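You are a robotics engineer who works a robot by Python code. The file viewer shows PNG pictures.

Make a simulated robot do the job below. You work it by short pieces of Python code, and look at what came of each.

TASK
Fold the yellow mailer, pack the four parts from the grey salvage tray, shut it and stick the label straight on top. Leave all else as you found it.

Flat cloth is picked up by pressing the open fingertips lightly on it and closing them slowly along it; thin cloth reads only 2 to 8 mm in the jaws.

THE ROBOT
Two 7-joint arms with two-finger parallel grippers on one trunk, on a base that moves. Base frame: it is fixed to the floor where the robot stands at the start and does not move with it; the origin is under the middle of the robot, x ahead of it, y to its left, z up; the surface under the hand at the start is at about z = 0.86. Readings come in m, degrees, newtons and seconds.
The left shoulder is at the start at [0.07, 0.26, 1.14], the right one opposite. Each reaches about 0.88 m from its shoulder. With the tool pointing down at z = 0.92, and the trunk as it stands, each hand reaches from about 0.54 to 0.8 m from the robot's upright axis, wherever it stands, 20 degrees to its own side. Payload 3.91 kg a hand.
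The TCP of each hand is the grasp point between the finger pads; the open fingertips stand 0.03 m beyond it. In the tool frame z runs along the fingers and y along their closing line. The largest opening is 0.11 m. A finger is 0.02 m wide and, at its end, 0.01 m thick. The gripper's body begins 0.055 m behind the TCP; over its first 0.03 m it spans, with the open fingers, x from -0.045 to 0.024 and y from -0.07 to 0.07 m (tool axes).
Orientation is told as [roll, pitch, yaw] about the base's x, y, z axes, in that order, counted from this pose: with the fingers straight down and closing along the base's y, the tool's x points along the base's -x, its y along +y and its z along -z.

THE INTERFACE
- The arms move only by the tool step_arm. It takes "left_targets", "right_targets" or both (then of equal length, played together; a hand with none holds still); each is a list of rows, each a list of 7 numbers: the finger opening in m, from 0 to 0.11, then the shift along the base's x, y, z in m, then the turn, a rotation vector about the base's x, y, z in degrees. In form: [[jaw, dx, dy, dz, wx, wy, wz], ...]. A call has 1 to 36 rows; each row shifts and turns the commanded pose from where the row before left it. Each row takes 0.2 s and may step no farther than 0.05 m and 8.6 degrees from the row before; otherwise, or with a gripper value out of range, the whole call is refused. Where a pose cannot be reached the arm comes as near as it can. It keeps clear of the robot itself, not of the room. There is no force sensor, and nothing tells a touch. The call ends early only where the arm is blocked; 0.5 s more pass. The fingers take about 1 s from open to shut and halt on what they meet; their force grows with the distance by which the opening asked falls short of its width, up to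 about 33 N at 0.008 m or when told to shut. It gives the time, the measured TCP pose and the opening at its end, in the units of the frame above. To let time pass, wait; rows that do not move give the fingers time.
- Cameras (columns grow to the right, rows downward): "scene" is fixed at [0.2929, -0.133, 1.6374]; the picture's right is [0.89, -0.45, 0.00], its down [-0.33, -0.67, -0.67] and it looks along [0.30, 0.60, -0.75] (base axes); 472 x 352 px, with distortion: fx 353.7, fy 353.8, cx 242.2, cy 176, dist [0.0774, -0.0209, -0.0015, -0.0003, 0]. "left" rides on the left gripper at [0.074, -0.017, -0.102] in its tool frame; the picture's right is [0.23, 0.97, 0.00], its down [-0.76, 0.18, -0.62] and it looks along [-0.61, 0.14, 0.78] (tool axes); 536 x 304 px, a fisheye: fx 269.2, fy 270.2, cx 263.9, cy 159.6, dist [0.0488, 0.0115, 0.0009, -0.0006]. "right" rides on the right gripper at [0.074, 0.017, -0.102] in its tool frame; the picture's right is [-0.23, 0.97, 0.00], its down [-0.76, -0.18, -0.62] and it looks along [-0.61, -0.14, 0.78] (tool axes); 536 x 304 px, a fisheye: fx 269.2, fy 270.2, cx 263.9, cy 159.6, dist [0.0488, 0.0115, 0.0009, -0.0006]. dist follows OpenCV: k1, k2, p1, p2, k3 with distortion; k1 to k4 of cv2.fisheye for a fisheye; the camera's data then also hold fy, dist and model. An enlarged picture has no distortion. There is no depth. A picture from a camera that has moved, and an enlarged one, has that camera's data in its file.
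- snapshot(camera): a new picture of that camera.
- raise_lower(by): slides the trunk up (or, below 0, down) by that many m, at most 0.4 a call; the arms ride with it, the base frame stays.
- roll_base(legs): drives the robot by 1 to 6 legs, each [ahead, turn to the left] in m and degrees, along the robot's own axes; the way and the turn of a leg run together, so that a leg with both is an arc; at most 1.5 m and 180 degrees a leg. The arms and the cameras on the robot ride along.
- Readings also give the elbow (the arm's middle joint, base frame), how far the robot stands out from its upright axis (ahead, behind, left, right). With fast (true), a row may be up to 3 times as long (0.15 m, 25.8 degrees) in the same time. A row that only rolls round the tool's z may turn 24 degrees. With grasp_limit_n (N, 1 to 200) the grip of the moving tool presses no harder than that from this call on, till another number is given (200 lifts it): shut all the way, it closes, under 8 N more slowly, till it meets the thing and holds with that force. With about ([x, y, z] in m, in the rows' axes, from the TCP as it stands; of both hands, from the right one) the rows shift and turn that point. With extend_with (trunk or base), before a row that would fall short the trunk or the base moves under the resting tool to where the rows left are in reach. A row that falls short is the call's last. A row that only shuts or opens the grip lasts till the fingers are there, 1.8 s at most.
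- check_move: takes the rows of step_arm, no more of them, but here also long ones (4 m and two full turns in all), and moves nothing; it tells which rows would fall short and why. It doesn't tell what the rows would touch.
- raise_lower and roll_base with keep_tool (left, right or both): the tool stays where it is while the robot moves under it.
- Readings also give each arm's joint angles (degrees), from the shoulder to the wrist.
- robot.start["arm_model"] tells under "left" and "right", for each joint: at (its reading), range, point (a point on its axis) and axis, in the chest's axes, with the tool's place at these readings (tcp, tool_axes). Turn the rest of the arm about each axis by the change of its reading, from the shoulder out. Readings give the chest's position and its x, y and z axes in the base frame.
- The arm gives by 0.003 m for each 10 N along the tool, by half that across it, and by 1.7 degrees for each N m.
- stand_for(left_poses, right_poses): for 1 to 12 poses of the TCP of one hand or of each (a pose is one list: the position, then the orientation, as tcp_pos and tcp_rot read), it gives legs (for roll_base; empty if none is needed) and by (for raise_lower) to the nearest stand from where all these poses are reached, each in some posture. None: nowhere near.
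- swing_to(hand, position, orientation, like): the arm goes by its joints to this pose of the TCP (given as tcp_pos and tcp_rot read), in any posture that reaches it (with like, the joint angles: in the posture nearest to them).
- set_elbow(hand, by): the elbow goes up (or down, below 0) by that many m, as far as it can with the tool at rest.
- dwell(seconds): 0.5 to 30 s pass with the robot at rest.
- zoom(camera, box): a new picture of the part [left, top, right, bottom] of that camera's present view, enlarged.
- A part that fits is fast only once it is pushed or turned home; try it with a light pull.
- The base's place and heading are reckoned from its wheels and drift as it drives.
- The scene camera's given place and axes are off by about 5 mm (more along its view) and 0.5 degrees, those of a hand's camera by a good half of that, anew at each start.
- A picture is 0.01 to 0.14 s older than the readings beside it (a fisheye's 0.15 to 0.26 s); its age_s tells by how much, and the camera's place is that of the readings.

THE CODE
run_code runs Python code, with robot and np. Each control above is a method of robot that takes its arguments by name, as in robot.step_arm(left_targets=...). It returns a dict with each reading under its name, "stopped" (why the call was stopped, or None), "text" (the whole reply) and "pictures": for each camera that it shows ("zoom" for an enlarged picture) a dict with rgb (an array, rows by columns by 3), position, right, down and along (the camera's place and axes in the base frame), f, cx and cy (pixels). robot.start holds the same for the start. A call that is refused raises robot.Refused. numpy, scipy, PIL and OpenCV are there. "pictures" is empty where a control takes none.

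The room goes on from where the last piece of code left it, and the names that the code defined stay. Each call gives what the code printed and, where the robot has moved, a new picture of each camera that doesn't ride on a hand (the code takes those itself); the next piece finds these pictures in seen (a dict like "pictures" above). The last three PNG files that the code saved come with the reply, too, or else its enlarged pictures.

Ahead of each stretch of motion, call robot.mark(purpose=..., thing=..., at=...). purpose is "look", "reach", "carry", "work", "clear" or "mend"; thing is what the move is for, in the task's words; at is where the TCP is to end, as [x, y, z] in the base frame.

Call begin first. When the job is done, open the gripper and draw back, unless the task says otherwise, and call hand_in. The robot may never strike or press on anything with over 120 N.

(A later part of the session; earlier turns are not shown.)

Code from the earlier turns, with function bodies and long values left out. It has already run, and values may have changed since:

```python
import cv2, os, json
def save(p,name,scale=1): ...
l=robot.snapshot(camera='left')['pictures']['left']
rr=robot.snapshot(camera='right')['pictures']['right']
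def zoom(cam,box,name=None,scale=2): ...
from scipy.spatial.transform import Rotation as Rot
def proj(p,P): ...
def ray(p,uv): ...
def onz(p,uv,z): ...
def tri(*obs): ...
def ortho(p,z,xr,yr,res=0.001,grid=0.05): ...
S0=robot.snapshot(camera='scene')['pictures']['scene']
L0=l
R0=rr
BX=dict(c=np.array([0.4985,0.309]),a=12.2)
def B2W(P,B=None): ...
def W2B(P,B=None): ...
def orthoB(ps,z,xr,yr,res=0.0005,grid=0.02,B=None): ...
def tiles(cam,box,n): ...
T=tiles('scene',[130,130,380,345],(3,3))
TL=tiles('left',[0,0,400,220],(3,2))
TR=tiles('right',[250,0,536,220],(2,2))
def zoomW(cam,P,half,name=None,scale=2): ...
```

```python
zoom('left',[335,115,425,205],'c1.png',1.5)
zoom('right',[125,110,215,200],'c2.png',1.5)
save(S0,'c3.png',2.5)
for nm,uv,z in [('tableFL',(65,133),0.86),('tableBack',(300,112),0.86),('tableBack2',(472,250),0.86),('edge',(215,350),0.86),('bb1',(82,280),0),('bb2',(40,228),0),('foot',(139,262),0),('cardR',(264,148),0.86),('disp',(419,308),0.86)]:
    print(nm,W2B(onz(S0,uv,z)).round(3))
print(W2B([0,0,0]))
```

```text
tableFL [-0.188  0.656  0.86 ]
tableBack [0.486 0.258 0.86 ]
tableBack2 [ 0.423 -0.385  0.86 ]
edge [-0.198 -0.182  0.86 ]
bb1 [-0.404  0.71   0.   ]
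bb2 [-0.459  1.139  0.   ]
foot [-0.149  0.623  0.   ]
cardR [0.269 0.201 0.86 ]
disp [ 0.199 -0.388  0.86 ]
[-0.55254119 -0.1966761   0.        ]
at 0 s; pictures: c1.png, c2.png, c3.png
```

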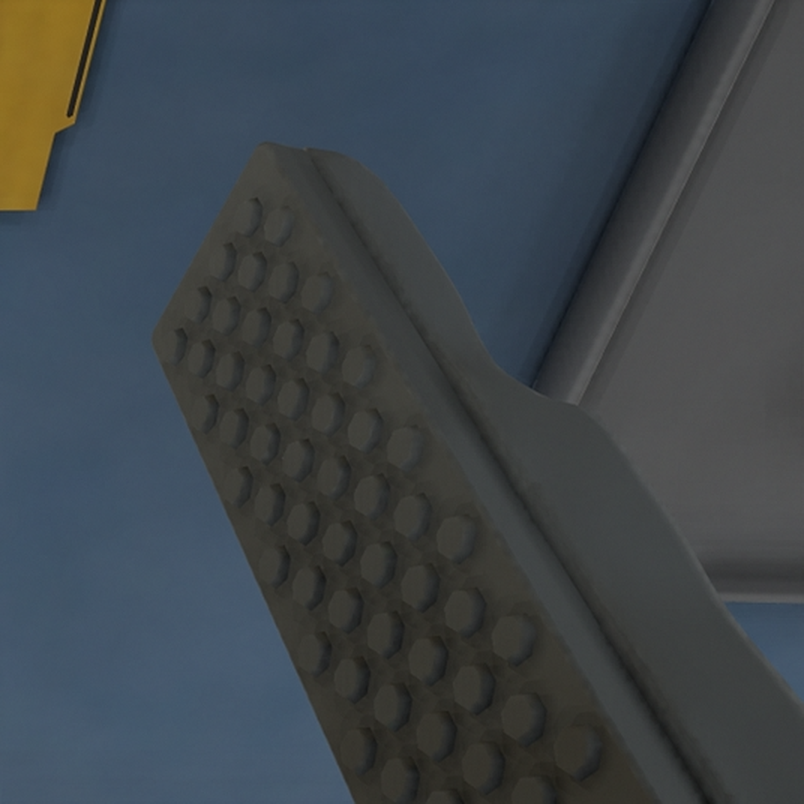

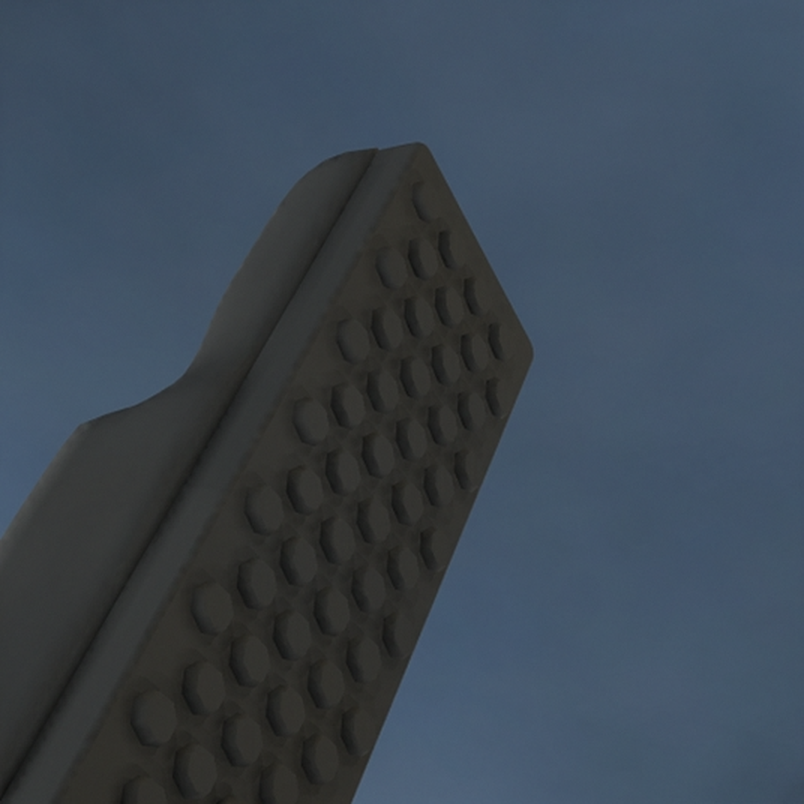

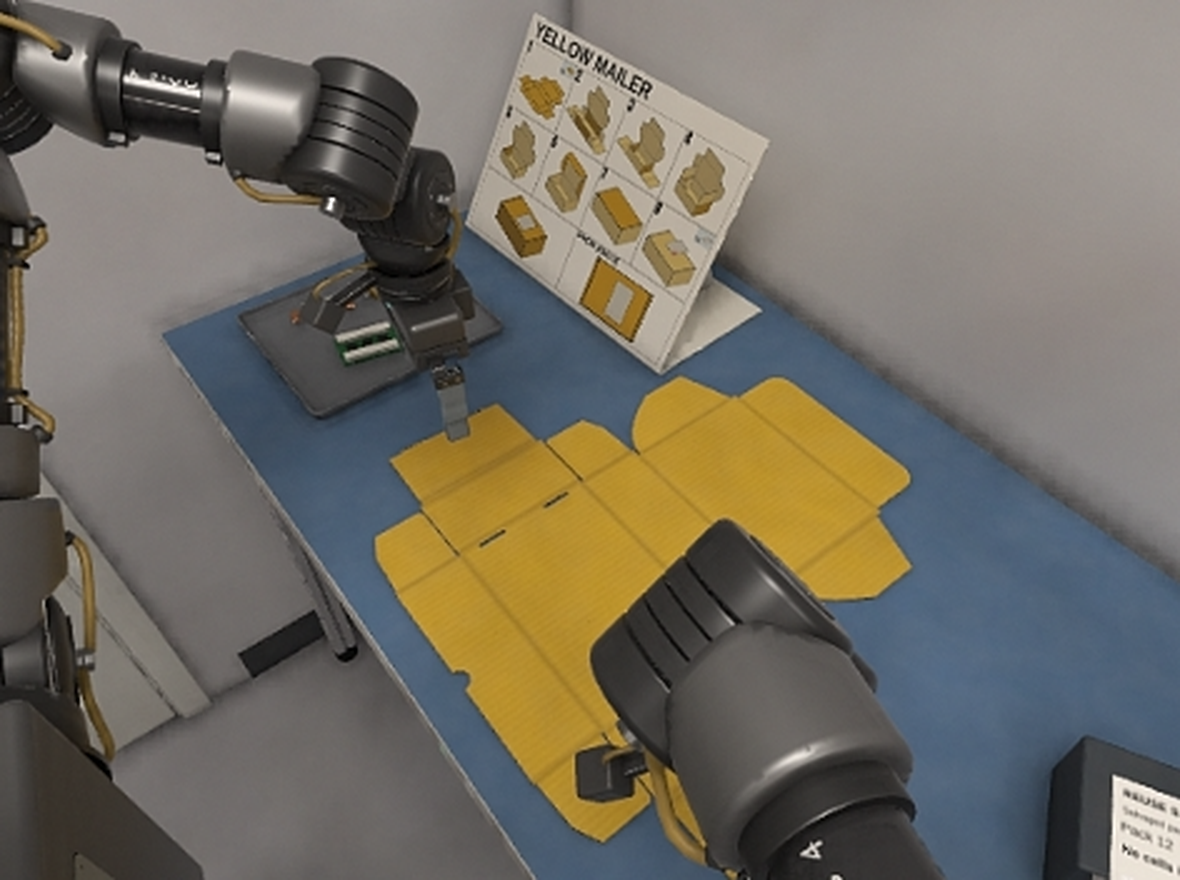

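```python
from scipy.optimize import least_squares
AM=robot.start['arm_model']
R0T=np.diag([-1.,1,-1])
def rodr(a,t):
    K=np.array([[0,-a[2],a[1]],[a[2],0,-a[0]],[-a[1],a[0],0]]); return np.eye(3)+np.sin(t)*K+(1-np.cos(t))*K@K
_M={h:dict(at=np.array(AM[h]['at']),pt=np.array(AM[h]['point']),ax=np.array([np.array(a)/np.linalg.norm(a) for a in AM[h]['axis']]),tcp=np.array(AM[h]['tcp']),R=np.array(AM[h]['tool_axes']).T,rg=np.array(AM[h]['range'])) for h in AM}
def fk(h,q):
    m=_M[h]; R=np.eye(3); t=np.zeros(3); pts=[];axs=[]
    for i in range(7):
        pts.append(R@m['pt'][i]+t); axs.append(R@m['ax'][i])
        Ri=rodr(m['ax'][i],np.radians(q[i]-m['at'][i])); t=R@(m['pt'][i]-Ri@m['pt'][i])+t; R=R@Ri
    return R@m['tcp']+t,R@m['R'],np.array(pts),np.array(axs)
def ik(h,p,R,q0,it=60,center=0.0,free7=False):
    m=_M[h]; q=np.array(q0,float); lo,hi=m['rg'][:,0].copy(),m['rg'][:,1].copy()
    if free7: lo[6]=-1e3;hi[6]=1e3
    mid=(lo+hi)/2; half=(hi-lo)/2
    for k in range(it):
        pp,RR,pts,axs=fk(h,q); e=np.r_[p-pp,0.3*Rot.from_matrix(R@RR.T).as_rotvec()]
        J=np.vstack([np.cross(axs,pp-pts).T,0.3*axs.T])
        act=np.ones(7)
        for _ in range(3):
            Ja=J*act; Jp=Ja.T@np.linalg.inv(Ja@Ja.T+1e-4*np.eye(6)); dq=Jp@e
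            if center and k<it-12:
                g=-((q-mid)/half)**5*center; dq=dq+(np.diag(act)-Jp@Ja)@g
            bad=((q<=lo+1e-6)&(dq<0))|((q>=hi-1e-6)&(dq>0))
            if not bad.any(): break
            act[bad]=0
        dq=np.degrees(dq); s=np.abs(dq).max(); 
        if s>15: dq*=15/s
        q=np.clip(q+dq,lo,hi)
        if not center and np.linalg.norm(e)<2e-4: break
    pp,RR,pts,axs=fk(h,q); err=np.linalg.norm(np.r_[p-pp,0.3*Rot.from_matrix(R@RR.T).as_rotvec()])
    return q,err,pts
def Rz(a): return Rot.from_euler('z',a,degrees=True).as_matrix()
def Ry(a): return Rot.from_euler('y',a,degrees=True).as_matrix()
def Rx(a): return Rot.from_euler('x',a,degrees=True).as_matrix()
def ori(yaw,ty=0,tx=0):
    # yaw about own axis, then lean of the tool's top toward +y (ty) and toward +x (tx)
    return Ry(tx)@Rx(-ty)@Rz(yaw)@R0T
ZT=0.86
def reach(h,tip,R,st):
    x,y,hd,zc=st; p=np.array(tip,float)-0.03*R[:,2]+[0,0,ZT]
    pc=Rz(-hd)@(p-[x,y,zc]); Rc=Rz(-hd)@R; best=None
    for q0 in ([30,40,-20,80,0,0,0],[60,70,-50,80,-40,30,0],[0,110,0,100,-60,30,0]):
        q,e,pts=ik(h,pc,Rc,q0,it=50,center=0.3,free7=True)
        rg=_M[h]['rg']; mg=np.minimum(q-rg[:,0],rg[:,1]-q)[:6].min()
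        sc=mg if e<2e-3 else -e*1000
        if best is None or sc>best[0]: q[6]=(q[6]+180)%360-180; best=(sc,q,Rz(hd)@pts[3]+[x,y,zc])
    return best
tests=[('right',[-0.157+0.05,-0.04,0],ori(-90)),('right',[0.01,-0.04,0.06],ori(-90)),('right',[0.25,-0.11,0],ori(-110)),('right',[0,-0.23,0],ori(0)),('right',[0,-0.11,0.16],ori(0)),('right',[0,-0.11,0.02],ori(0)),
('right',[0.08,-0.18,0.03],ori(-90,-55)),('left',[0.08,0.18,0.03],ori(-90,55)),('left',[0,0.23,0],ori(0)),('left',[0,0.11,0.16],ori(0)),('left',[0,0.08,0],ori(-90,30)),('left',[0,0.08,0],ori(0,0,-45)),('left',[0.08,0.55,0.0],ori(0)),('right',[0.15,-0.45,0.08],ori(0))]
for st in [(-0.55,-0.06,0,1.14),(-0.55,-0.06,0,1.3),(-0.50,-0.06,0,1.3),(-0.50,-0.06,0,1.42)]:
    print(st)
    for h,tip,R in tests:
        sc,q,el=reach(h,tip,R,st); print('  ',h[0],tip,round(sc),q.round(0),el.round(2))
```

```text
(-0.55, -0.06, 0, 1.14)
   r [-0.107, -0.04, 0] 18 [ 108.   -5. -111.  101.  -65.   13.  -75.] [-0.12 -0.26  1.25]
   r [0.01, -0.04, 0.06] 14 [ 112.   -9. -117.   71.  -67.   31.  -99.] [-0.13 -0.23  1.27]
   r [0.25, -0.11, 0] -67 [ 82. -17.  -3.   7.   0. -87. 126.] [-0.12 -0.21  1.12]
   r [0, -0.23, 0] 16 [ 107.   19. -116.   95.  -68.   14.  164.] [-0.13 -0.42  1.23]
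   r [0, -0.11, 0.16] 16 [ 126.    1. -119.   82.  -68.   39.  170.] [-0.16 -0.3   1.35]
   r [0, -0.11, 0.02] 17 [ 108.    3. -116.   85.  -67.   20.  172.] [-0.12 -0.31  1.25]
   r [0.08, -0.18, 0.03] 41 [  84.   35.  -92.   74.  -43.   38. -128.] [-0.16 -0.51  1.1 ]
   l [0.08, 0.18, 0.03] 30 [ 86.  42. -95.  64. -54.  50.  35.] [-0.18  0.43  1.12]
   l [0, 0.23, 0] 13 [ 107.   34. -118.   96.  -71.   12.  151.] [-0.16  0.39  1.22]
   l [0, 0.11, 0.16] 14 [ 127.   17. -121.   92.  -70.   35.  162.] [-0.18  0.28  1.35]
   l [0, 0.08, 0] 26 [ 91.  37. -96.  97. -58.  14.  63.] [-0.16  0.4   1.14]
   l [0, 0.08, 0] 11 [  34.   22.  -52.  127.   19. -104.   37.] [-0.26  0.32  0.85]
   l [0.08, 0.55, 0.0] -23 [  99.   34. -147.   29.  -63.   49.   94.] [-0.16  0.4   1.17]
   r [0.15, -0.45, 0.08] 4 [  88.   18.   11.    6.  -70. -101.   52.] [-0.12 -0.44  1.16]
(-0.55, -0.06, 0, 1.3)
   r [-0.107, -0.04, 0] 16 [  84.   -6. -112.   88.  -68.   -5.  -87.] [-0.11 -0.26  1.25]
   r [0.01, -0.04, 0.06] 14 [  90.   -9. -113.   62.  -69.   11. -107.] [-0.11 -0.23  1.29]
   r [0.25, -0.11, 0] -99 [ 63. -15.  -9.  21.   0. -83. 125.] [-0.14 -0.22  1.16]
   r [0, -0.23, 0] 17 [  84.   18. -110.   82.  -67.   -3.  154.] [-0.12 -0.41  1.25]
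   r [0, -0.11, 0.16] 17 [ 106.    3. -115.   84.  -67.   18.  172.] [-0.11 -0.31  1.39]
   r [0, -0.11, 0.02] 16 [  86.    2. -112.   73.  -68.    3.  162.] [-0.1  -0.3   1.26]
   r [0.08, -0.18, 0.03] 47 [  71.   27. -100.   56.  -33.   42. -139.] [-0.15 -0.47  1.18]
   l [0.08, 0.18, 0.03] 36 [  71.   30. -100.   39.  -48.   57.   21.] [-0.16  0.36  1.18]
   l [0, 0.23, 0] 17 [  83.   33. -108.   84.  -67.   -4.  141.] [-0.15  0.38  1.25]
   l [0, 0.11, 0.16] 16 [ 107.   19. -116.   95.  -68.   14.  164.] [-0.13  0.3   1.39]
   l [0, 0.08, 0] 28 [ 68.  33. -88.  82. -56.   5.  45.] [-0.17  0.38  1.18]
   l [0, 0.08, 0] 34 [ 30.  28. -71. 110.  27. -78.  47.] [-0.3   0.35  1.  ]
   l [0.08, 0.55, 0.0] -6 [ 66.  30.  12.   4.   0. -74. -32.] [-0.17  0.39  1.2 ]
   r [0.15, -0.45, 0.08] 19 [ 68.  16.   6.  21. -55. -90.  38.] [-0.13 -0.43  1.19]
(-0.5, -0.06, 0, 1.3)
   r [-0.107, -0.04, 0] 16 [  84.   -6. -114.   98.  -68.   -9.  -76.] [-0.06 -0.25  1.25]
   r [0.01, -0.04, 0.06] 16 [  92.   -6. -113.   78.  -68.    7.  -95.] [-0.06 -0.25  1.3 ]
   r [0.25, -0.11, 0] -54 [ 62. -16.  -8.  21.   0. -82. 127.] [-0.1  -0.21  1.16]
   r [0, -0.23, 0] 17 [  84.   21. -111.   95.  -67.   -8.  163.] [-0.07 -0.43  1.25]
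   r [0, -0.11, 0.16] 18 [ 107.    5. -114.   98.  -66.   14. -178.] [-0.06 -0.32  1.4 ]
   r [0, -0.11, 0.02] 17 [  87.    4. -113.   87.  -67.   -2.  173.] [-0.05 -0.32  1.27]
   r [0.08, -0.18, 0.03] 49 [  67.   35.  -93.   72.  -35.   32. -139.] [-0.13 -0.51  1.17]
   l [0.08, 0.18, 0.03] 33 [ 65.  41. -86.  61. -51.  42.  23.] [-0.15  0.43  1.17]
   l [0, 0.23, 0] 17 [  83.   38. -109.   97.  -67.   -9.  148.] [-0.12  0.41  1.25]
   l [0, 0.11, 0.16] 17 [ 108.   22. -115.  108.  -67.   10.  174.] [-0.08  0.32  1.4 ]
   l [0, 0.08, 0] 29 [ 65.  38. -87.  95. -55.  -2.  50.] [-0.14  0.41  1.17]
   l [0, 0.08, 0] 27 [  50.   32. -106.  117.   36.  -84.   68.] [-0.18  0.37  1.08]
   l [0.08, 0.55, 0.0] 22 [ 53.  36.  16.  24. -55. -81.  17.] [-0.17  0.43  1.14]
   r [0.15, -0.45, 0.08] 12 [  91.   28. -114.   48.  -72.   16.  113.] [-0.08 -0.47  1.29]
(-0.5, -0.06, 0, 1.42)
   r [-0.107, -0.04, 0] 15 [  14.   -8.  -53.   84.   39. -100.  104.] [-0.32 -0.25  1.06]
   r [0.01, -0.04, 0.06] 14 [  73.   -8. -106.   59.  -70.   -8. -112.] [-0.08 -0.24  1.3 ]
   r [0.25, -0.11, 0] -96 [ 62. -16.  -9.   2.  -0. -63. 127.] [-0.1  -0.21  1.28]
   r [0, -0.23, 0] 18 [  64.   19. -100.   75.  -66.  -19.  144.] [-0.1  -0.42  1.25]
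   r [0, -0.11, 0.16] 17 [  90.    4. -113.   89.  -67.    0.  175.] [-0.05 -0.32  1.41]
   r [0, -0.11, 0.02] 16 [  67.    3. -103.   67.  -68.  -15.  154.] [-0.08 -0.31  1.27]
   r [0.08, -0.18, 0.03] 41 [  57.   22.  -93.   43.  -35.   42. -154.] [-0.13 -0.43  1.22]
   l [0.08, 0.18, 0.03] 28 [  59.   26. -104.   30.  -33.   61.   22.] [-0.13  0.34  1.23]
   l [0, 0.23, 0] 20 [ 61.  34. -94.  78. -64. -19. 130.] [-0.14  0.39  1.26]
   l [0, 0.11, 0.16] 17 [  90.   22. -113.  100.  -67.   -4.  167.] [-0.07  0.31  1.41]
   l [0, 0.08, 0] 32 [ 50.  31. -79.  75. -52.  -4.  30.] [-0.17  0.37  1.2 ]
   l [0, 0.08, 0] 40 [  7.  17. -57.  95.  40. -53.  22.] [-0.37  0.29  1.06]
   l [0.08, 0.55, 0.0] -17 [ 55.  30.  19.   2.   0. -62. -35.] [-0.15  0.4   1.26]
   r [0.15, -0.45, 0.08] 27 [ 52.  17.   4.  32. -57. -82.  40.] [-0.13 -0.43  1.22]
at 0 s; pictures: none, as the robot has not moved
```

```python
def lean(yaw,ang,az):
    # tool yawed, then its top leaned by ang toward azimuth az (box axes)
    ax=np.array([-np.sin(np.radians(az)),np.cos(np.radians(az)),0]); return rodr(ax,np.radians(ang))@Rz(yaw)@R0T
def forkR(th,g): return Ry(-th)@lean(180,90-g,-90)
tests=[('left',[-0.03,0.04,0],lean(160,55,160)),('right',[0.235,-0.15,0],lean(180,8,-90)),('right',[0.235,-0.15,0.02],lean(180,55,-90)),('right',[0.08,-0.12,0.14],forkR(90,0)),('right',[-0.01,-0.12,0.11],forkR(130,0)),
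('right',[0.005,-0.095,0],lean(90,5,-90)),('left',[-0.10,0.04,0],lean(-90,5,180)),('left',[-0.035,0.04,0.055],lean(-90,0,180)),
('left',[0.08,0.18,0.03],lean(90,55,90)),('left',[0,0.23,0],lean(180,5,90)),('left',[-0.01,0.11,0.16],lean(180,20,180)),('left',[-0.01,0.11,0.02],lean(180,20,180)),('right',[-0.01,-0.11,0.02],lean(180,20,180)),('left',[0.11,0.56,0.0],ori(180)),('right',[0.15,-0.45,0.08],ori(180))]
for st in [(-0.46,-0.05,0,1.14),(-0.46,-0.05,4,1.24),(-0.46,-0.05,4,1.32)]:
    print(st)
    for h,tip,R in tests:
        sc,q,el=reach(h,tip,R,st); print('  ',h[0],tip,round(sc),q.round(0),el.round(2))
```

```text
(-0.46, -0.05, 0, 1.14)
   l [-0.03, 0.04, 0] -11 [  65.   33. -105.  144.   -1.  -94.  -88.] [-0.09  0.39  0.99]
   r [0.235, -0.15, 0] 13 [  99.   -6. -134.   35.  -61.   47.  -40.] [-0.02 -0.25  1.18]
   r [0.235, -0.15, 0.02] 35 [ 85.  20. -96.  44. -49.  50. -50.] [-0.03 -0.41  1.11]
   r [0.08, -0.12, 0.14] 45 [  53.   41.  -50.   99.  -35.   34. -121.] [-0.14 -0.54  0.97]
   r [-0.01, -0.12, 0.11] 27 [  51.   52.  -66.  117.  -16.   27. -158.] [-0.19 -0.59  0.99]
   r [0.005, -0.095, 0] 20 [ 106.    9. -110.  108.  -64.    9.   98.] [-0.02 -0.34  1.23]
   l [-0.1, 0.04, 0] 8 [ 111.    6. -113.  136.  -64.   -3.  125.] [-0.03  0.22  1.27]
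   l [-0.035, 0.04, 0.055] 20 [ 117.   12. -111.  120.  -64.   15.  106.] [-0.05  0.26  1.3 ]
   l [0.08, 0.18, 0.03] 38 [  81.   56.  -89.   93.  -46.   37. -132.] [-0.16  0.51  1.1 ]
   l [0, 0.23, 0] 14 [ 107.   45. -113.  119.  -70.    7.  -17.] [-0.11  0.46  1.21]
   l [-0.01, 0.11, 0.16] 10 [ 134.   23. -110.  134.  -68.    9.   19.] [-0.12  0.33  1.38]
   l [-0.01, 0.11, 0.02] 8 [ 114.   18. -118.  136.  -68.  -16.   24.] [-0.05  0.3   1.28]
   r [-0.01, -0.11, 0.02] 17 [ 115.    2. -115.  126.  -67.  -10.   31.] [-0.04 -0.29  1.29]
   l [0.11, 0.56, 0.0] 5 [ 101.   46. -123.   41.  -79.   24.  -95.] [-0.11  0.46  1.18]
   r [0.15, -0.45, 0.08] 8 [ 115.   34. -126.   71.  -76.   27.  -57.] [-0.09 -0.5   1.26]
(-0.46, -0.05, 4, 1.24)
   l [-0.03, 0.04, 0] 13 [ -4.  11. -49. 131.  44. -63. 159.] [-0.42  0.26  0.86]
   r [0.235, -0.15, 0] 20 [  87.    1. -120.   32.  -64.   30.  -47.] [ 0.   -0.26  1.21]
   r [0.235, -0.15, 0.02] 36 [ 75.  22. -95.  38. -46.  50. -56.] [-0.02 -0.39  1.14]
   r [0.08, -0.12, 0.14] 50 [  44.   45.  -56.   94.  -28.   39. -131.] [-0.14 -0.54  1.05]
   r [-0.01, -0.12, 0.11] 35 [  41.   54.  -71.  109.  -10.   33. -170.] [-0.18 -0.58  1.06]
   r [0.005, -0.095, 0] 19 [  92.   14. -111.  106.  -65.   -5.   95.] [ 0.01 -0.34  1.24]
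   l [-0.1, 0.04, 0] 17 [  95.    2. -117.  125.  -67.  -15.  116.] [-0.03  0.23  1.26]
   l [-0.035, 0.04, 0.055] 19 [ 102.    6. -113.  113.  -65.    3.  100.] [-0.04  0.25  1.31]
   l [0.08, 0.18, 0.03] 43 [  73.   46.  -94.   80.  -41.   38. -141.] [-0.15  0.48  1.16]
   l [0, 0.23, 0] 17 [  91.   38. -110.  109.  -67.   -4.  -25.] [-0.11  0.45  1.23]
   l [-0.01, 0.11, 0.16] 12 [ 119.   16. -114.  132.  -66.   -8.   19.] [-0.08  0.31  1.41]
   l [-0.01, 0.11, 0.02] 16 [  97.   14. -119.  125.  -68.  -29.   14.] [-0.04  0.31  1.27]
   r [-0.01, -0.11, 0.02] 14 [  99.    3. -121.  123.  -70.  -25.   33.] [ 0.   -0.27  1.29]
   l [0.11, 0.56, 0.0] 18 [  87.   34. -129.   26.  -66.   35.  -93.] [-0.1   0.43  1.2 ]
   r [0.15, -0.45, 0.08] 10 [ 103.   44. -118.   76.  -74.   14.  -55.] [-0.07 -0.53  1.29]
(-0.46, -0.05, 4, 1.32)
   l [-0.03, 0.04, 0] 26 [   4.   23.  -64.  118.   38.  -50. -173.] [-0.38  0.34  0.96]
   r [0.235, -0.15, 0] 7 [  79.   -4. -140.   23.  -46.   42.  -36.] [-0.01 -0.23  1.23]
   r [0.235, -0.15, 0.02] 21 [  68.   14. -113.   23.  -17.   63.  -39.] [-0.03 -0.35  1.17]
   r [0.08, -0.12, 0.14] 60 [  47.   43.  -76.   84.  -12.   47. -132.] [-0.13 -0.53  1.13]
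   r [-0.01, -0.12, 0.11] 47 [  38.   49.  -78.   97.   -7.   40. -177.] [-0.18 -0.56  1.11]
   r [0.005, -0.095, 0] 19 [  79.   14. -109.   97.  -65.  -13.   86.] [-0.   -0.34  1.24]
   l [-0.1, 0.04, 0] 15 [  81.    4. -118.  115.  -69.  -25.  106.] [-0.04  0.24  1.25]
   l [-0.035, 0.04, 0.055] 18 [  90.    6. -114.  106.  -66.   -6.   94.] [-0.03  0.25  1.31]
   l [0.08, 0.18, 0.03] 48 [  67.   40.  -98.   69.  -36.   41. -147.] [-0.14  0.45  1.2 ]
   l [0, 0.23, 0] 19 [  77.   37. -105.  100.  -65.  -11.  -34.] [-0.11  0.44  1.24]
   l [-0.01, 0.11, 0.16] 14 [ 107.   14. -118.  130.  -68.  -21.   18.] [-0.05  0.3   1.42]
   l [-0.01, 0.11, 0.02] 15 [  82.   17. -116.  116.  -69.  -39.    3.] [-0.05  0.32  1.25]
   r [-0.01, -0.11, 0.02] 13 [  85.    5. -121.  114.  -71.  -35.   24.] [ 0.   -0.28  1.27]
   l [0.11, 0.56, 0.0] 3 [  77.   29. -144.   20.  -46.   47.  -77.] [-0.1   0.41  1.22]
   r [0.15, -0.45, 0.08] 13 [  90.   44. -111.   70.  -71.    7.  -58.] [-0.06 -0.52  1.31]
at 0 s; pictures: none, as the robot has not moved
```

```python
from scipy.spatial.transform import Slerp
ST=dict(robot.start)
def Rm(rpy): return Rot.from_euler('xyz',rpy,degrees=True).as_matrix()@R0T
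def meas(h): return np.array(ST[h+'_tcp_pos'],float),Rm(ST[h+'_tcp_rot'])
CMD={h:[*meas(h),0.11] for h in ('left','right')}
def sync(h=None):
    for k in ([h] if h else ['left','right']): CMD[k][0],CMD[k][1]=meas(k)
def upd(r):
    for k,v in r.items():
        if k not in('pictures','text'): ST[k]=v
    if r.get('stopped'): print('STOPPED',r['stopped'])
    return r
def PB(tip,R,jaw,off=(0,0,0.03),B=None):
    # pose from a tool point `off` placed at `tip` (box axes, z above table)
    B=B or BX; Rw=Rz(B['a'])@R; p=B2W(np.array(tip,float),B)+[0,0,ZT]-Rw@np.array(off,float); return [p,Rw,jaw]
def toB(p,R,off=(0,0,0.03)): return W2B(p+R@np.array(off,float))-[0,0,ZT], Rz(-BX['a'])@R
def angd(A,B): return np.degrees(np.linalg.norm(Rot.from_matrix(A@B.T).as_rotvec()))
def resample(ws,v=0.04,w=7.5,n=None,ease=True,smooth=0,jv=0.025):
    c=np.array([0]+[max(np.linalg.norm(b[0]-a[0])/v,angd(a[1],b[1])/w,abs(a[2]-b[2])/jv,1e-6) for a,b in zip(ws[:-1],ws[1:])]).cumsum()
    if n is None: n=max(1,int(np.ceil(c[-1]))+(1 if ease and c[-1]>2 else 0))
    sp=np.ones(n)
    if ease and n>3: sp[0]=sp[-1]=0.5
    s=np.minimum(np.r_[0,sp.cumsum()]/sp.sum()*c[-1],c[-1])
    P=np.stack([np.interp(s,c,[x[0][i] for x in ws]) for i in range(3)],1); J=np.interp(s,c,[x[2] for x in ws])
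    RR=Slerp(c,Rot.from_matrix(np.array([x[1] for x in ws])))(s).as_matrix()
    for _ in range(smooth): P[1:-1]=0.25*P[:-2]+0.5*P[1:-1]+0.25*P[2:]
    return [[P[i],RR[i],J[i]] for i in range(1,n+1)]
def rows_of(start,ps):
    out=[];a=start
    for b in ps:
        out.append([float(np.clip(b[2],0,0.11)),*map(float,b[0]-a[0]),*map(float,np.degrees(Rot.from_matrix(b[1]@a[1].T).as_rotvec()))]); a=b
    return out
def plan(left=None,right=None,**k):
    W={h:[list(CMD[h])]+list(x) for h,x in (('left',left),('right',right)) if x}
    n=k.pop('n',None) or max(len(resample(x,**k)) for x in W.values())
    return {h:resample(x,n=n,**k) for h,x in W.items()}
def chk(P):
    a={h+'_targets':rows_of(CMD[h],p) for h,p in P.items()}
    n=len(next(iter(a.values())))
    if n>36:
        k=int(np.ceil(n/36)); a={h+'_targets':rows_of(CMD[h],p[::-1][::k][::-1]) for h,p in P.items()}
    r=robot.check_move(**a); print(n,'rows:',r['text'][:900]); return r
def show(hs=('left','right')):
    for h in hs:
        p,R=meas(h); t,Rb=toB(p,R)
        print(h[0],'tipB',(t*1000).round(1),'zB',Rb[:,2].round(2),'err',((Rz(-BX['a'])@(p-CMD[h][0]))*1000).round(1),round(angd(R,CMD[h][1]),1),'jaw',ST[h+'_gripper_width'],'q',np.round(ST[h+'_joint angles']).astype(int).tolist(),'el',W2B(ST[h+'_elbow']).round(2))
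def run(P,**k):
    n=len(next(iter(P.values())))
    for i in range(0,n,36):
        a={h+'_targets':rows_of(CMD[h],p[i:i+36]) for h,p in P.items()}
        r=upd(robot.step_arm(**a,**k))
        for h,p in P.items(): CMD[h]=list(p[min(i+36,n)-1])
        if r.get('stopped'): print(r['text'][:600]); break
    show(tuple(P)); return r
def mark(purpose,thing,pose): robot.mark(purpose=purpose,thing=thing,at=[round(float(x),4) for x in (pose[0] if isinstance(pose,list) and len(pose)==3 and hasattr(pose[0],'__len__') else pose)])
def snap(c): return robot.snapshot(camera=c)['pictures'][c]
# pre-poses in the robot's own axes (heading is to be +4 deg to the blank)
preL=[np.array([0.40,0.17,1.06]),Rz(-4)@lean(-20,35,160),0.08]
preR=[np.array([0.55,-0.14,1.06]),Rz(-4)@lean(180,8,-90),0.06]
midR=[np.array([0.50,-0.07,1.06]),ori(-92),0.085]
P=plan(left=[preL],right=[midR,preR]); r=chk(P); print(r.keys())
```

```text
26 rows: left hand would fall short: row 19, 20, 21, 22, 23, 24, 25 (row 19: joint 2, 4 at its end (1 is at the shoulder); short by 0.013 m and 2.0 degrees; the last pose is in reach with the trunk moved by -0.15 m; with extend_with the robot looks for a place from which the rows are in reach)
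dict_keys(['stopped', 'text', 'left hand would fall short', 'pictures'])
at 0 s; pictures: scene
```

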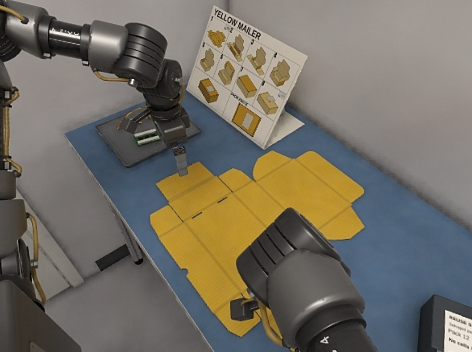

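```python
robot.mark(purpose='reach',thing='yellow mailer',at=[0.47,0.33,0.89])
r=upd(robot.raise_lower(by=0.14)); print(r['text']); sync()
P=plan(left=[preL],right=[midR,preR]); r=chk(P)
def chest_ik(h,pose,q0,**k):
    A=np.array(ST['chest axes']).T; c=np.array(ST['chest position'])
    q,e,pts=ik(h,A.T@(pose[0]-c),A.T@pose[1],q0,**k); return q,e,pts@A.T+c
for q0 in (ST['left_joint angles'],[60,40,-90,110,0,-50,40]):
    q,e,pts=chest_ik('left',preL,q0,center=0.3); print(q.round(),e,pts[3])
```

```text
t: 2.3
left_tcp_pos: [0.4206, 0.4743, 1.2038]
left_tcp_rot: [-0.1, 0.0, 0.0]
left_gripper_width: 0.11
left_joint angles: [-19.1, 132.1, 18.2, 112.4, -66.9, 33.5, 133.4]
left_elbow: [0.1816, 0.5315, 1.5148]
right_tcp_pos: [0.4579, 0.0115, 1.1964]
right_tcp_rot: [0.0, 0.1, 0.0]
right_gripper_width: 0.1102
right_joint angles: [123.7, -0.6, -100.7, 95.9, -75.2, 32.4, -172.4]
right_elbow: [0.3868, -0.2248, 1.4852]
trunk travel left (down, up): [-0.79, 0.15]
robot x, y, heading: [0.0015, 0.0024, 0.1]
stands out: [0.504, 0.284, 0.618, 0.323]
chest position: [0.0003, 0.0008, 1.2783]
chest axes: [[1.0, 0.0, -0.0005], [0.0, 1.0, -0.0005], [0.0005, 0.0005, 1.0]]
26 rows: left hand would fall short: row 16, 17, 18, 19, 20, 21, 22, 23, 24, 25 (row 16: joint 2, 4 at its end (1 is at the shoulder); short by 0.011 m and 1.0 degrees; the last pose is in reach with the trunk moved by 0.1 m; with extend_with the robot looks for a place from which the rows are in reach)
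[-66. 147.  57. 144. -53. -34. 166.] 0.041648173486290206 [0.37991257 0.44503404 1.39752085]
[ 128.   13. -147.  144.  -29.  -39.  172.] 0.035289128690128554 [0.38024285 0.32853735 1.48660557]
at 2 s; pictures: scene
```

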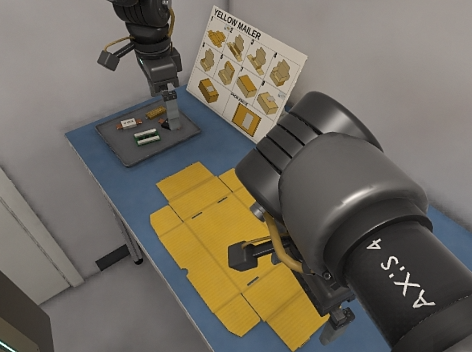

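```python
def manifold(h,p,R,N=60,seed=0):
    rng=np.random.default_rng(seed); rg=_M[h]['rg']; out=[]
    for i in range(N):
        q0=rng.uniform(rg[:,0],rg[:,1]); q0[1]=rng.uniform(-10,80); q0[2]=rng.uniform(-140,20)
        q,e,pts=ik(h,p,R,q0,it=60,free7=True)
        if e<1e-3: q[6]=(q[6]+180)%360-180; out.append(np.r_[q,pts[3]])
    out=np.array(out); 
    return out[np.argsort(out[:,9])] if len(out) else out
def man_st(h,tip,R,st=(-0.46,-0.05,4,1.278),N=40):
    x,y,hd,zc=st; p=np.array(tip,float)-0.03*R[:,2]+[0,0,ZT]
    o=manifold(h,Rz(-hd)@(p-[x,y,zc]),Rz(-hd)@R,N)
    for r in o[::max(1,len(o)//7)]: print('   ',r[:7].round(0),r[7:].round(2))
np.set_printoptions(suppress=True,linewidth=160)
for az in (160,135):
    print('hold',az); man_st('left',[-0.03,0.05,0],lean(az-180,45,az))
print('front'); man_st('left',[-0.115,0.06,0],lean(-90,5,180))
```

```text
hold 160
    [ -9.  -1. -35. 127.  38. -71. -32.] [ 0.04  0.24 -0.38]
    [-12.  -8. -27. 127.  33. -71. -39.] [ 0.02  0.19 -0.37]
    [ 21.  26. -79. 126.  52. -74.   8.] [ 0.2   0.4  -0.33]
    [  54.   31. -114.  127.   32.  -77.   61.] [ 0.34  0.43 -0.21]
    [  58.   30. -118.  127.   24.  -77.   72.] [ 0.35  0.42 -0.19]
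    [  67.   27. -120.  127.   -4.  -77.  105.] [ 0.39  0.41 -0.15]
    [  84.    7. -134.  127.  -50.  -76.  175.] [ 0.44  0.28 -0.06]
    [  90.   -7. -147.  126.  -52.  -74. -164.] [ 0.44  0.2  -0.02]
hold 135
    [  7.  10. -11. 123. -83. -55.  61.] [ 0.14  0.32 -0.37]
    [   1.  -17.  -15.  123.   84. -100. -120.] [ 0.1   0.14 -0.36]
    [  -1.  -23.   -9.  123.   73.  -99. -118.] [ 0.09  0.11 -0.35]
    [ 27.  36. -56. 124. -43. -50.  69.] [ 0.23  0.46 -0.28]
    [ 43.  41. -80. 124. -27. -48.  74.] [ 0.28  0.48 -0.22]
    [ 47.  41. -87. 125. -22. -48.  75.] [ 0.3   0.49 -0.2 ]
    [  79.   30. -137.  125.   11.  -48.   84.] [ 0.4   0.43 -0.08]
    [  84.   25. -146.  125.   20.  -48.   86.] [ 0.42  0.4  -0.06]
front
    [  79.    9. -106.  124.  -84.  -24.  113.] [ 0.44  0.29 -0.08]
    [  81.    8. -109.  125.  -80.  -24.  113.] [ 0.44  0.28 -0.07]
    [  83.    7. -112.  125.  -77.  -23.  113.] [ 0.44  0.28 -0.06]
    [  87.    5. -118.  125.  -70.  -23.  114.] [ 0.45  0.27 -0.03]
    [  91.    3. -123.  125.  -64.  -22.  114.] [ 0.45  0.25 -0.01]
    [  99.   -4. -135.  126.  -48.  -21.  116.] [0.44 0.21 0.04]
    [ 106.  -12. -146.  126.  -34.  -20.  117.] [0.43 0.17 0.08]
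    [ 107.  -13. -147.  126.  -31.  -20.  117.] [0.43 0.16 0.08]
at 2 s; pictures: none, as the robot has not moved
```

```python
preR=[np.array([0.55,-0.17,1.06]),Rz(-4)@lean(180,8,-90),0.06]
midR=[np.array([0.505,-0.08,1.14]),ori(-92),0.085]
P=plan(right=[midR,preR],w=8.3); r=robot.check_move(right_targets=rows_of(CMD['right'],P['right'])); print(r['text'])
if not r.get('right hand would fall short'):
    mark('reach','yellow mailer lid',preR); run(P)
    preL=[np.array([0.43,0.11,1.01]),Rz(-4)@lean(-40,45,140),0.11]
    q,e,pts=chest_ik('left',preL,[70,36,-110,130,-5,-40,80],center=0.1); print(q.round(),e,pts[3])
    def rpy(R): return Rot.from_matrix(R@R0T.T).as_euler('xyz',degrees=True).tolist()
    mark('reach','yellow mailer base',preL)
    try:
        r=upd(robot.swing_to(hand='left',position=preL[0].tolist(),orientation=rpy(preL[1]),like=q.tolist())); CMD['left']=list(preL); show(); print(r['text'])
    except robot.Refused as ex: print('refused',ex)
    R1=snap('right'); L1=snap('left'); save(R1,'r.png',1.5); save(L1,'l.png',1.5)
```

```text
every row is in reach
r tipB [ -52.3 -476.4  170.6] zB [ 0.04  0.13 -0.99] err [-2.5 -1.3  0.3] 0.1 jaw 0.06 q [106, 26, -108, 97, -69, 15, -14] el [-0.24 -0.67  1.37]
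[  84.   39. -103.  140.  -47.  -49.  126.] 4.2670660527486473e-16 [0.38074486 0.47552133 1.24053116]
l tipB [ -98.4 -197.4  129.1] zB [ 0.39 -0.59 -0.71] err [-1.2  0.2  0.4] 0.2 jaw 0.11 q [83, 39, -102, 140, -47, -50, 126] el [-0.08  0.19  1.23]
r tipB [ -52.2 -476.2  170.3] zB [ 0.04  0.13 -0.99] err [-2.5 -1.   0. ] 0.2 jaw 0.06 q [106, 26, -109, 97, -69, 15, -14] el [-0.24 -0.68  1.37]
t: 11.7
left_tcp_pos: [0.4288, 0.1099, 1.0104]
left_tcp_rot: [-0.1, -44.8, -43.8]
left_gripper_width: 0.11
left_joint angles: [82.8, 39.2, -101.6, 140.3, -47.4, -49.8, 125.7]
left_elbow: [0.3761, 0.479, 1.2346]
right_tcp_pos: [0.5478, -0.1715, 1.06]
right_tcp_rot: [-7.8, 0.0, 176.1]
right_gripper_width: 0.06
right_joint angles: [105.9, 26.2, -108.7, 97.4, -69.0, 14.7, -13.9]
right_elbow: [0.4107, -0.4017, 1.3664]
trunk travel left (down, up): [-0.79, 0.15]
robot x, y, heading: [0.0015, 0.0024, 0.1]
stands out: [0.647, 0.284, 0.547, 0.475]
chest position: [-0.0, -0.0002, 1.2824]
chest axes: [[1.0, 0.0, -0.0001], [0.0, 1.0, 0.0], [0.0001, 0.0, 1.0]]
at 12 s; pictures: scene, r.png, l.png
```

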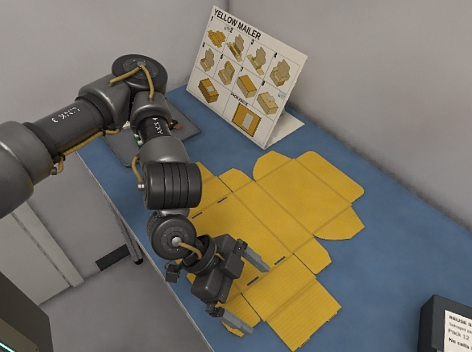

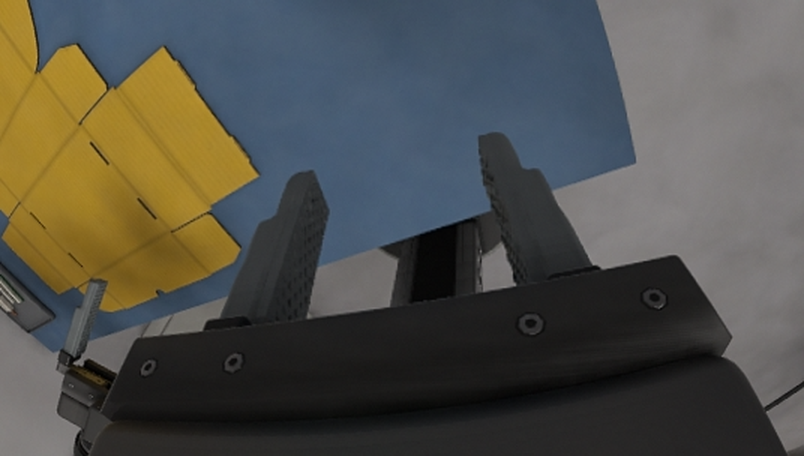

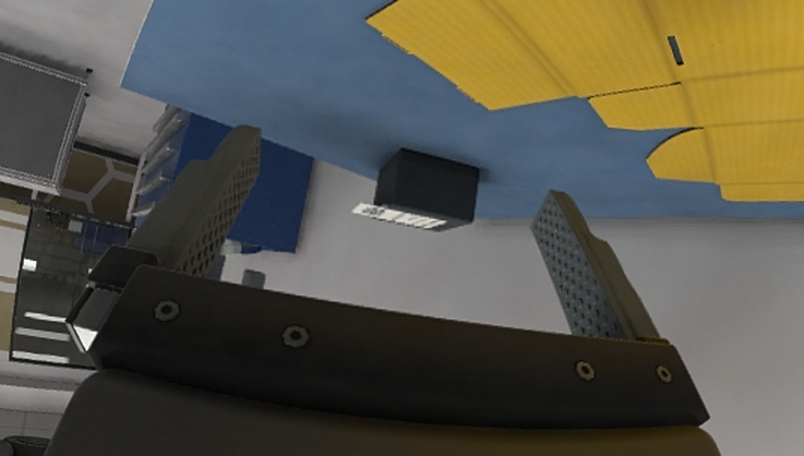

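```python
T1=tiles('scene',[130,130,380,352],(3,3))
TL1=tiles('left',[220,0,536,150],(3,1))
TR1=tiles('right',[0,0,200,220],(2,2))
zL1=zoom('left',[225,80,335,190],'c1.png',1.6)
save(orthoB(T1,0.862,(-0.22,0.42),(-0.32,0.32),0.0006),'o1.png')
print(np.array(TL1[0]['position']),TL1[0]['right'],TL1[0]['f'])
```

```text
[0.3274 0.1838 1.0295] [ 0.5575  0.8143 -0.1614] 848.3
at 12 s; pictures: c1.png, o1.png
```

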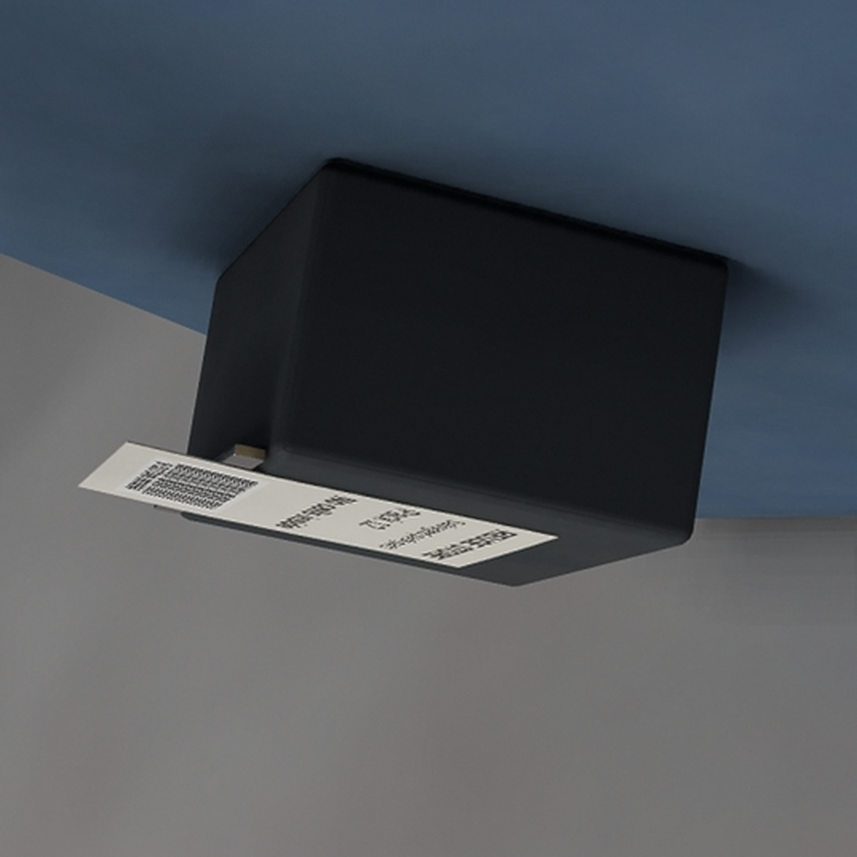

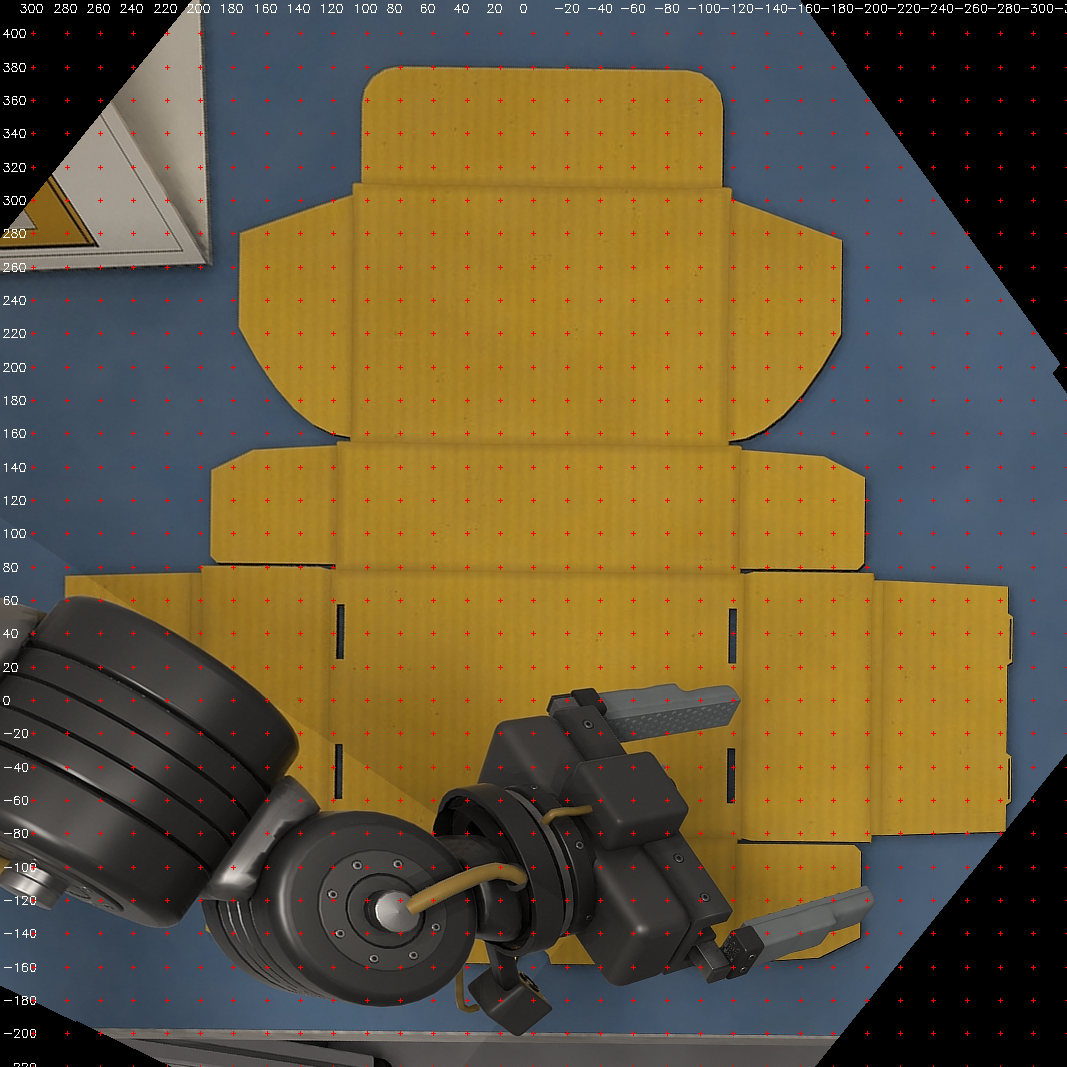

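```python
S1=snap('scene')
for uv in [(100,271),(129,255),(84,281),(47,299),(60,292)]: print(uv,W2B(onz(S1,uv,0)).round(3))
from scipy.ndimage import map_coordinates, gaussian_filter1d
# outline of the left half in flat coordinates (mm), edges listed so that the board is on a known side
V0=dict(f0=(-156,14),f1=(-156,120.5),e0=(-153.5,121),e1=(-150,171),e2=(-138,195.5),e3=(-86,195.5),
 w0=(-77,203),w1=(-73.5,283.5),w2=(73.5,283.5),w3=(77,203),
 b3=(86,195.5),b2=(138,195.5),b1=(150,171),b0=(153.5,121),
 l0=(224,180.5),l1=(280,180.5),l2=(304,114),t0=(311,108),t1=(358,108),t2=(381,85),t3=(381,0),
 s0=(26,115.3),s1=(58,115.3),s2=(58,119.7),s3=(26,119.7),r0=(-58,115.3),r1=(-26,115.3),r2=(-26,119.7),r3=(-58,119.7))
EDG=[('f0','f1'),('e0','e1'),('e1','e2'),('e2','e3'),('w0','w1'),('w2','w3'),('b3','b2'),('b2','b1'),('b1','b0'),('l0','l1'),('l1','l2'),('t0','t1'),('t2','t3'),('s1','s0'),('s3','s2'),('r1','r0'),('r3','r2'),('s2','s1'),('s0','s3'),('r2','r1'),('r0','r3'),('w1','w2')]
def corr(p,c):
    q=dict(p); A=np.array([p['right'],p['down'],p['along']],float).T
    U,_,Vt=np.linalg.svd(A); A=U@Vt
    q['position']=np.array(p['position'])+A@c[:3]; A2=A@Rot.from_rotvec(c[3:6]).as_matrix()
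    q['right'],q['down'],q['along']=A2.T; return q
def find_edge(p,Pw,Pin,half):
    # Pw edge points, Pin points 1 mm inside; returns uv of yellow->other step, ok mask
    uv=proj(p,Pw); d=proj(p,Pin)-uv; h,w=p['rgb'].shape[:2]
    s=np.linspace(-half,half,int(half*20)+1); U=uv[:,None,:]+d[:,None,:]*s[None,:,None]
    ok=(U[...,0].min(1)>2)&(U[...,0].max(1)<w-3)&(U[...,1].min(1)>2)&(U[...,1].max(1)<h-3)
    im=p['rgb'].astype(float); Rr=map_coordinates(im[...,0],[U[...,1],U[...,0]],order=1,mode='nearest'); Bb=map_coordinates(im[...,2],[U[...,1],U[...,0]],order=1,mode='nearest')
    out=uv.copy()
    for i in np.where(ok)[0]:
        y=Rr[i]; ins=y[-5:].mean()
        if ins-Bb[i,-5:].mean()<60: ok[i]=False; continue
        lo=np.where(y<0.62*ins)[0]
        if not len(lo) or lo[-1]>len(y)-8: ok[i]=False; continue
        j=lo[-1]; m=y[max(0,j-8):j+1].min(); th=(ins+m)/2
        lo=np.where(y<th)[0]; j=lo[-1]
        if j>=len(y)-2 or not((Bb[i,:j+1]-y[:j+1]).max()>8 or m<45): ok[i]=False; continue
        out[i]=uv[i]+d[i]*(s[j]+(s[1]-s[0])*(th-y[j])/(y[j+1]-y[j]))
    return out,ok
def collect(views,V,B,z,CC,half):
    obs=[]
    for vi,(cam,ps,ep) in enumerate(views):
        for a,b in EDG:
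            for sg in (1,-1):
                A=np.array(V[a],float);Bq=np.array(V[b],float); Ln=np.linalg.norm(Bq-A); t=(Bq-A)/Ln; n=np.array([t[1],-t[0]])
                ts=np.linspace(0.15,0.85,6) if Ln>10 else np.array([0.4,0.6])
                if a=='w1': ts=np.array([0.04,0.07,0.4,0.5,0.6,0.93,0.96])
                Q=A+ts[:,None]*(Bq-A); f=lambda Q:B2W(np.c_[Q[:,0]/1e3,sg*Q[:,1]/1e3,np.full(len(Q),z)],B)
                done=np.zeros(len(ts),bool)
                for p in ps:
                    uv,ok=find_edge(CC(p,vi),f(Q),f(Q+n),half if a[0] not in 'sr' else min(half,3.5)); ok&=~done; done|=ok
                    for u in uv[ok]: obs.append((vi,a,b,sg,(u[0]-p['cx'])/p['f'],(u[1]-p['cy'])/p['f']))
    return obs
views=[('scene',T1+T,0),('left',TL,0),('right',TR,0),('left',TL1,0),('right',TR1,0)]
VK=list(V0); 
def unpack(x,nv):
    return dict(B=dict(c=x[:2],a=x[2]),z=x[3],cam=dict(scene=x[4:10],left=x[10:16],right=x[16:22]),odo=x[22:25],V={k:x[25+2*i:27+2*i] for i,k in enumerate(VK)},dv=x[25+2*len(VK):].reshape(nv,6))
def viewcam(p,view,u,vi):
    q=corr(p,u['cam'][view[0]]+u['dv'][vi])
    if view[2]==0 and np.any(u['odo']):
        Rr=Rz(u['odo'][2]); q['position']=Rr@(q['position']-[0.5,0.3,0])+[0.5+u['odo'][0],0.3+u['odo'][1],0]
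        for k in('right','down','along'): q[k]=Rr@q[k]
    return q
def calib(views,x0=None,halves=(7,3),moved=False):
    nv=len(views); pr=np.r_[0.4985,0.309,11.6,0.862,np.zeros(21),np.array([V0[k] for k in VK]).ravel(),np.zeros(6*nv)]
    sg=np.r_[1,1,100,0.01,[.005,.005,.008,.009,.009,.009],[.003]*3,[.005]*3,[.003]*3,[.005]*3,([.02,.02,3] if moved else [1e-6]*3),np.full(2*len(VK),2.0),np.concatenate([[.0005]*3+[.0008]*3 if v[0]!='scene' else [1e-6]*6 for v in views])]
    x=pr.copy()
    if x0 is not None: x[:len(x0)]=x0
    for half in halves:
        u=unpack(x,nv); obs=collect(views,u['V'],u['B'],u['z'],lambda p,vi:viewcam(p,views[vi],u,vi),half)
        vi=np.array([o[0] for o in obs]); ia=np.array([VK.index(o[1]) for o in obs]); ib=np.array([VK.index(o[2]) for o in obs]); s=np.array([o[3] for o in obs]); nn=np.array([[o[4],o[5],1] for o in obs])
        def res(y):
            x=pr+y*sg; u=unpack(x,nv); Vv=np.array([u['V'][k] for k in VK]); Pw=np.zeros((len(obs),3))
            for j in range(nv):
                q=viewcam(views[j][1][0],views[j],u,j); m=vi==j; d=nn[m]@np.array([q['right'],q['down'],q['along']]); Pw[m]=q['position']+d*((u['z']-q['position'][2])/d[:,2])[:,None]
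            Q=W2B(Pw,u['B'])[:,:2]*1e3; Q[:,1]*=s; t=Vv[ib]-Vv[ia]; t/=np.linalg.norm(t,axis=1)[:,None]; e=(Q-Vv[ia]); r=(e[:,0]*t[:,1]-e[:,1]*t[:,0])/0.4
            return np.r_[np.sign(r)*np.sqrt(2*np.log1p(r*r/2)),y]
        o=least_squares(res,(x-pr)/sg,x_scale='jac'); x=pr+o.x*sg; r=o.fun[:len(obs)]
        print('half',half,[(int((vi==j).sum()),round(float(np.median(np.abs(r[vi==j]))*0.4),2)) for j in range(nv)])
    cov=np.linalg.inv(o.jac.T@o.jac); sd=np.sqrt(np.diag(cov))*sg
    u=unpack(x,nv); print('B',x[:4].round(4),'+-',sd[:4].round(4),'odo',u['odo'].round(4))
    for k,c in u['cam'].items(): print(k,(c[:3]*1e3).round(1),np.degrees(c[3:]).round(2))
    return x,u
xc,U=calib(views,halves=(7,4,2.5))
print({k:v.round(1).tolist() for k,v in U['V'].items()})
```

```text
(100, 271) [-0.319  0.7    0.   ]
(129, 255) [-0.17   0.691  0.   ]
(84, 281) [-0.399  0.699  0.   ]
(47, 299) [-0.562  0.721  0.   ]
(60, 292) [-0.505  0.717  0.   ]
half 7 [(167, 0.03), (67, 0.03), (56, 0.05), (59, 0.07), (65, 0.06)]
half 4 [(179, 0.04), (89, 0.04), (72, 0.04), (66, 0.07), (128, 0.04)]
half 2.5 [(180, 0.03), (91, 0.03), (73, 0.04), (64, 0.07), (127, 0.04)]
B [ 0.5012  0.3055 11.3559  0.8624] +- [0.0008 0.0006 0.0725 0.001 ] odo [ 0. -0.  0.]
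scene [ 0.7 -0.4 -2.5] [0.01 0.26 0.08]
left [-3.8 -0.2  0.9] [-0.19 -0.21  0.11]
right [-1.5  0.4  0.5] [-0.17 -0.02 -0.2 ]
{'f0': [-156.8, 14.0], 'f1': [-156.8, 120.5], 'e0': [-154.9, 121.1], 'e1': [-151.4, 171.5], 'e2': [-138.9, 196.7], 'e3': [-86.0, 196.6], 'w0': [-77.3, 203.0], 'w1': [-74.1, 283.4], 'w2': [73.5, 283.4], 'w3': [76.5, 203.0], 'b3': [86.0, 196.6], 'b2': [138.2, 196.5], 'b1': [150.8, 171.3], 'b0': [154.0, 121.0], 'l0': [224.0, 181.1], 'l1': [281.4, 181.1], 'l2': [304.8, 114.3], 't0': [311.0, 108.5], 't1': [358.0, 108.6], 't2': [382.5, 85.0], 't3': [382.4, -0.0], 's0': [26.0, 115.3], 's1': [58.0, 115.3], 's2': [58.0, 115.6], 's3': [26.0, 115.6], 'r0': [-58.0, 115.3], 'r1': [-26.0, 115.3], 'r2': [-26.0, 119.7], 'r3': [-58.0, 119.7]}
at 12 s; pictures: none, as the robot has not moved
```

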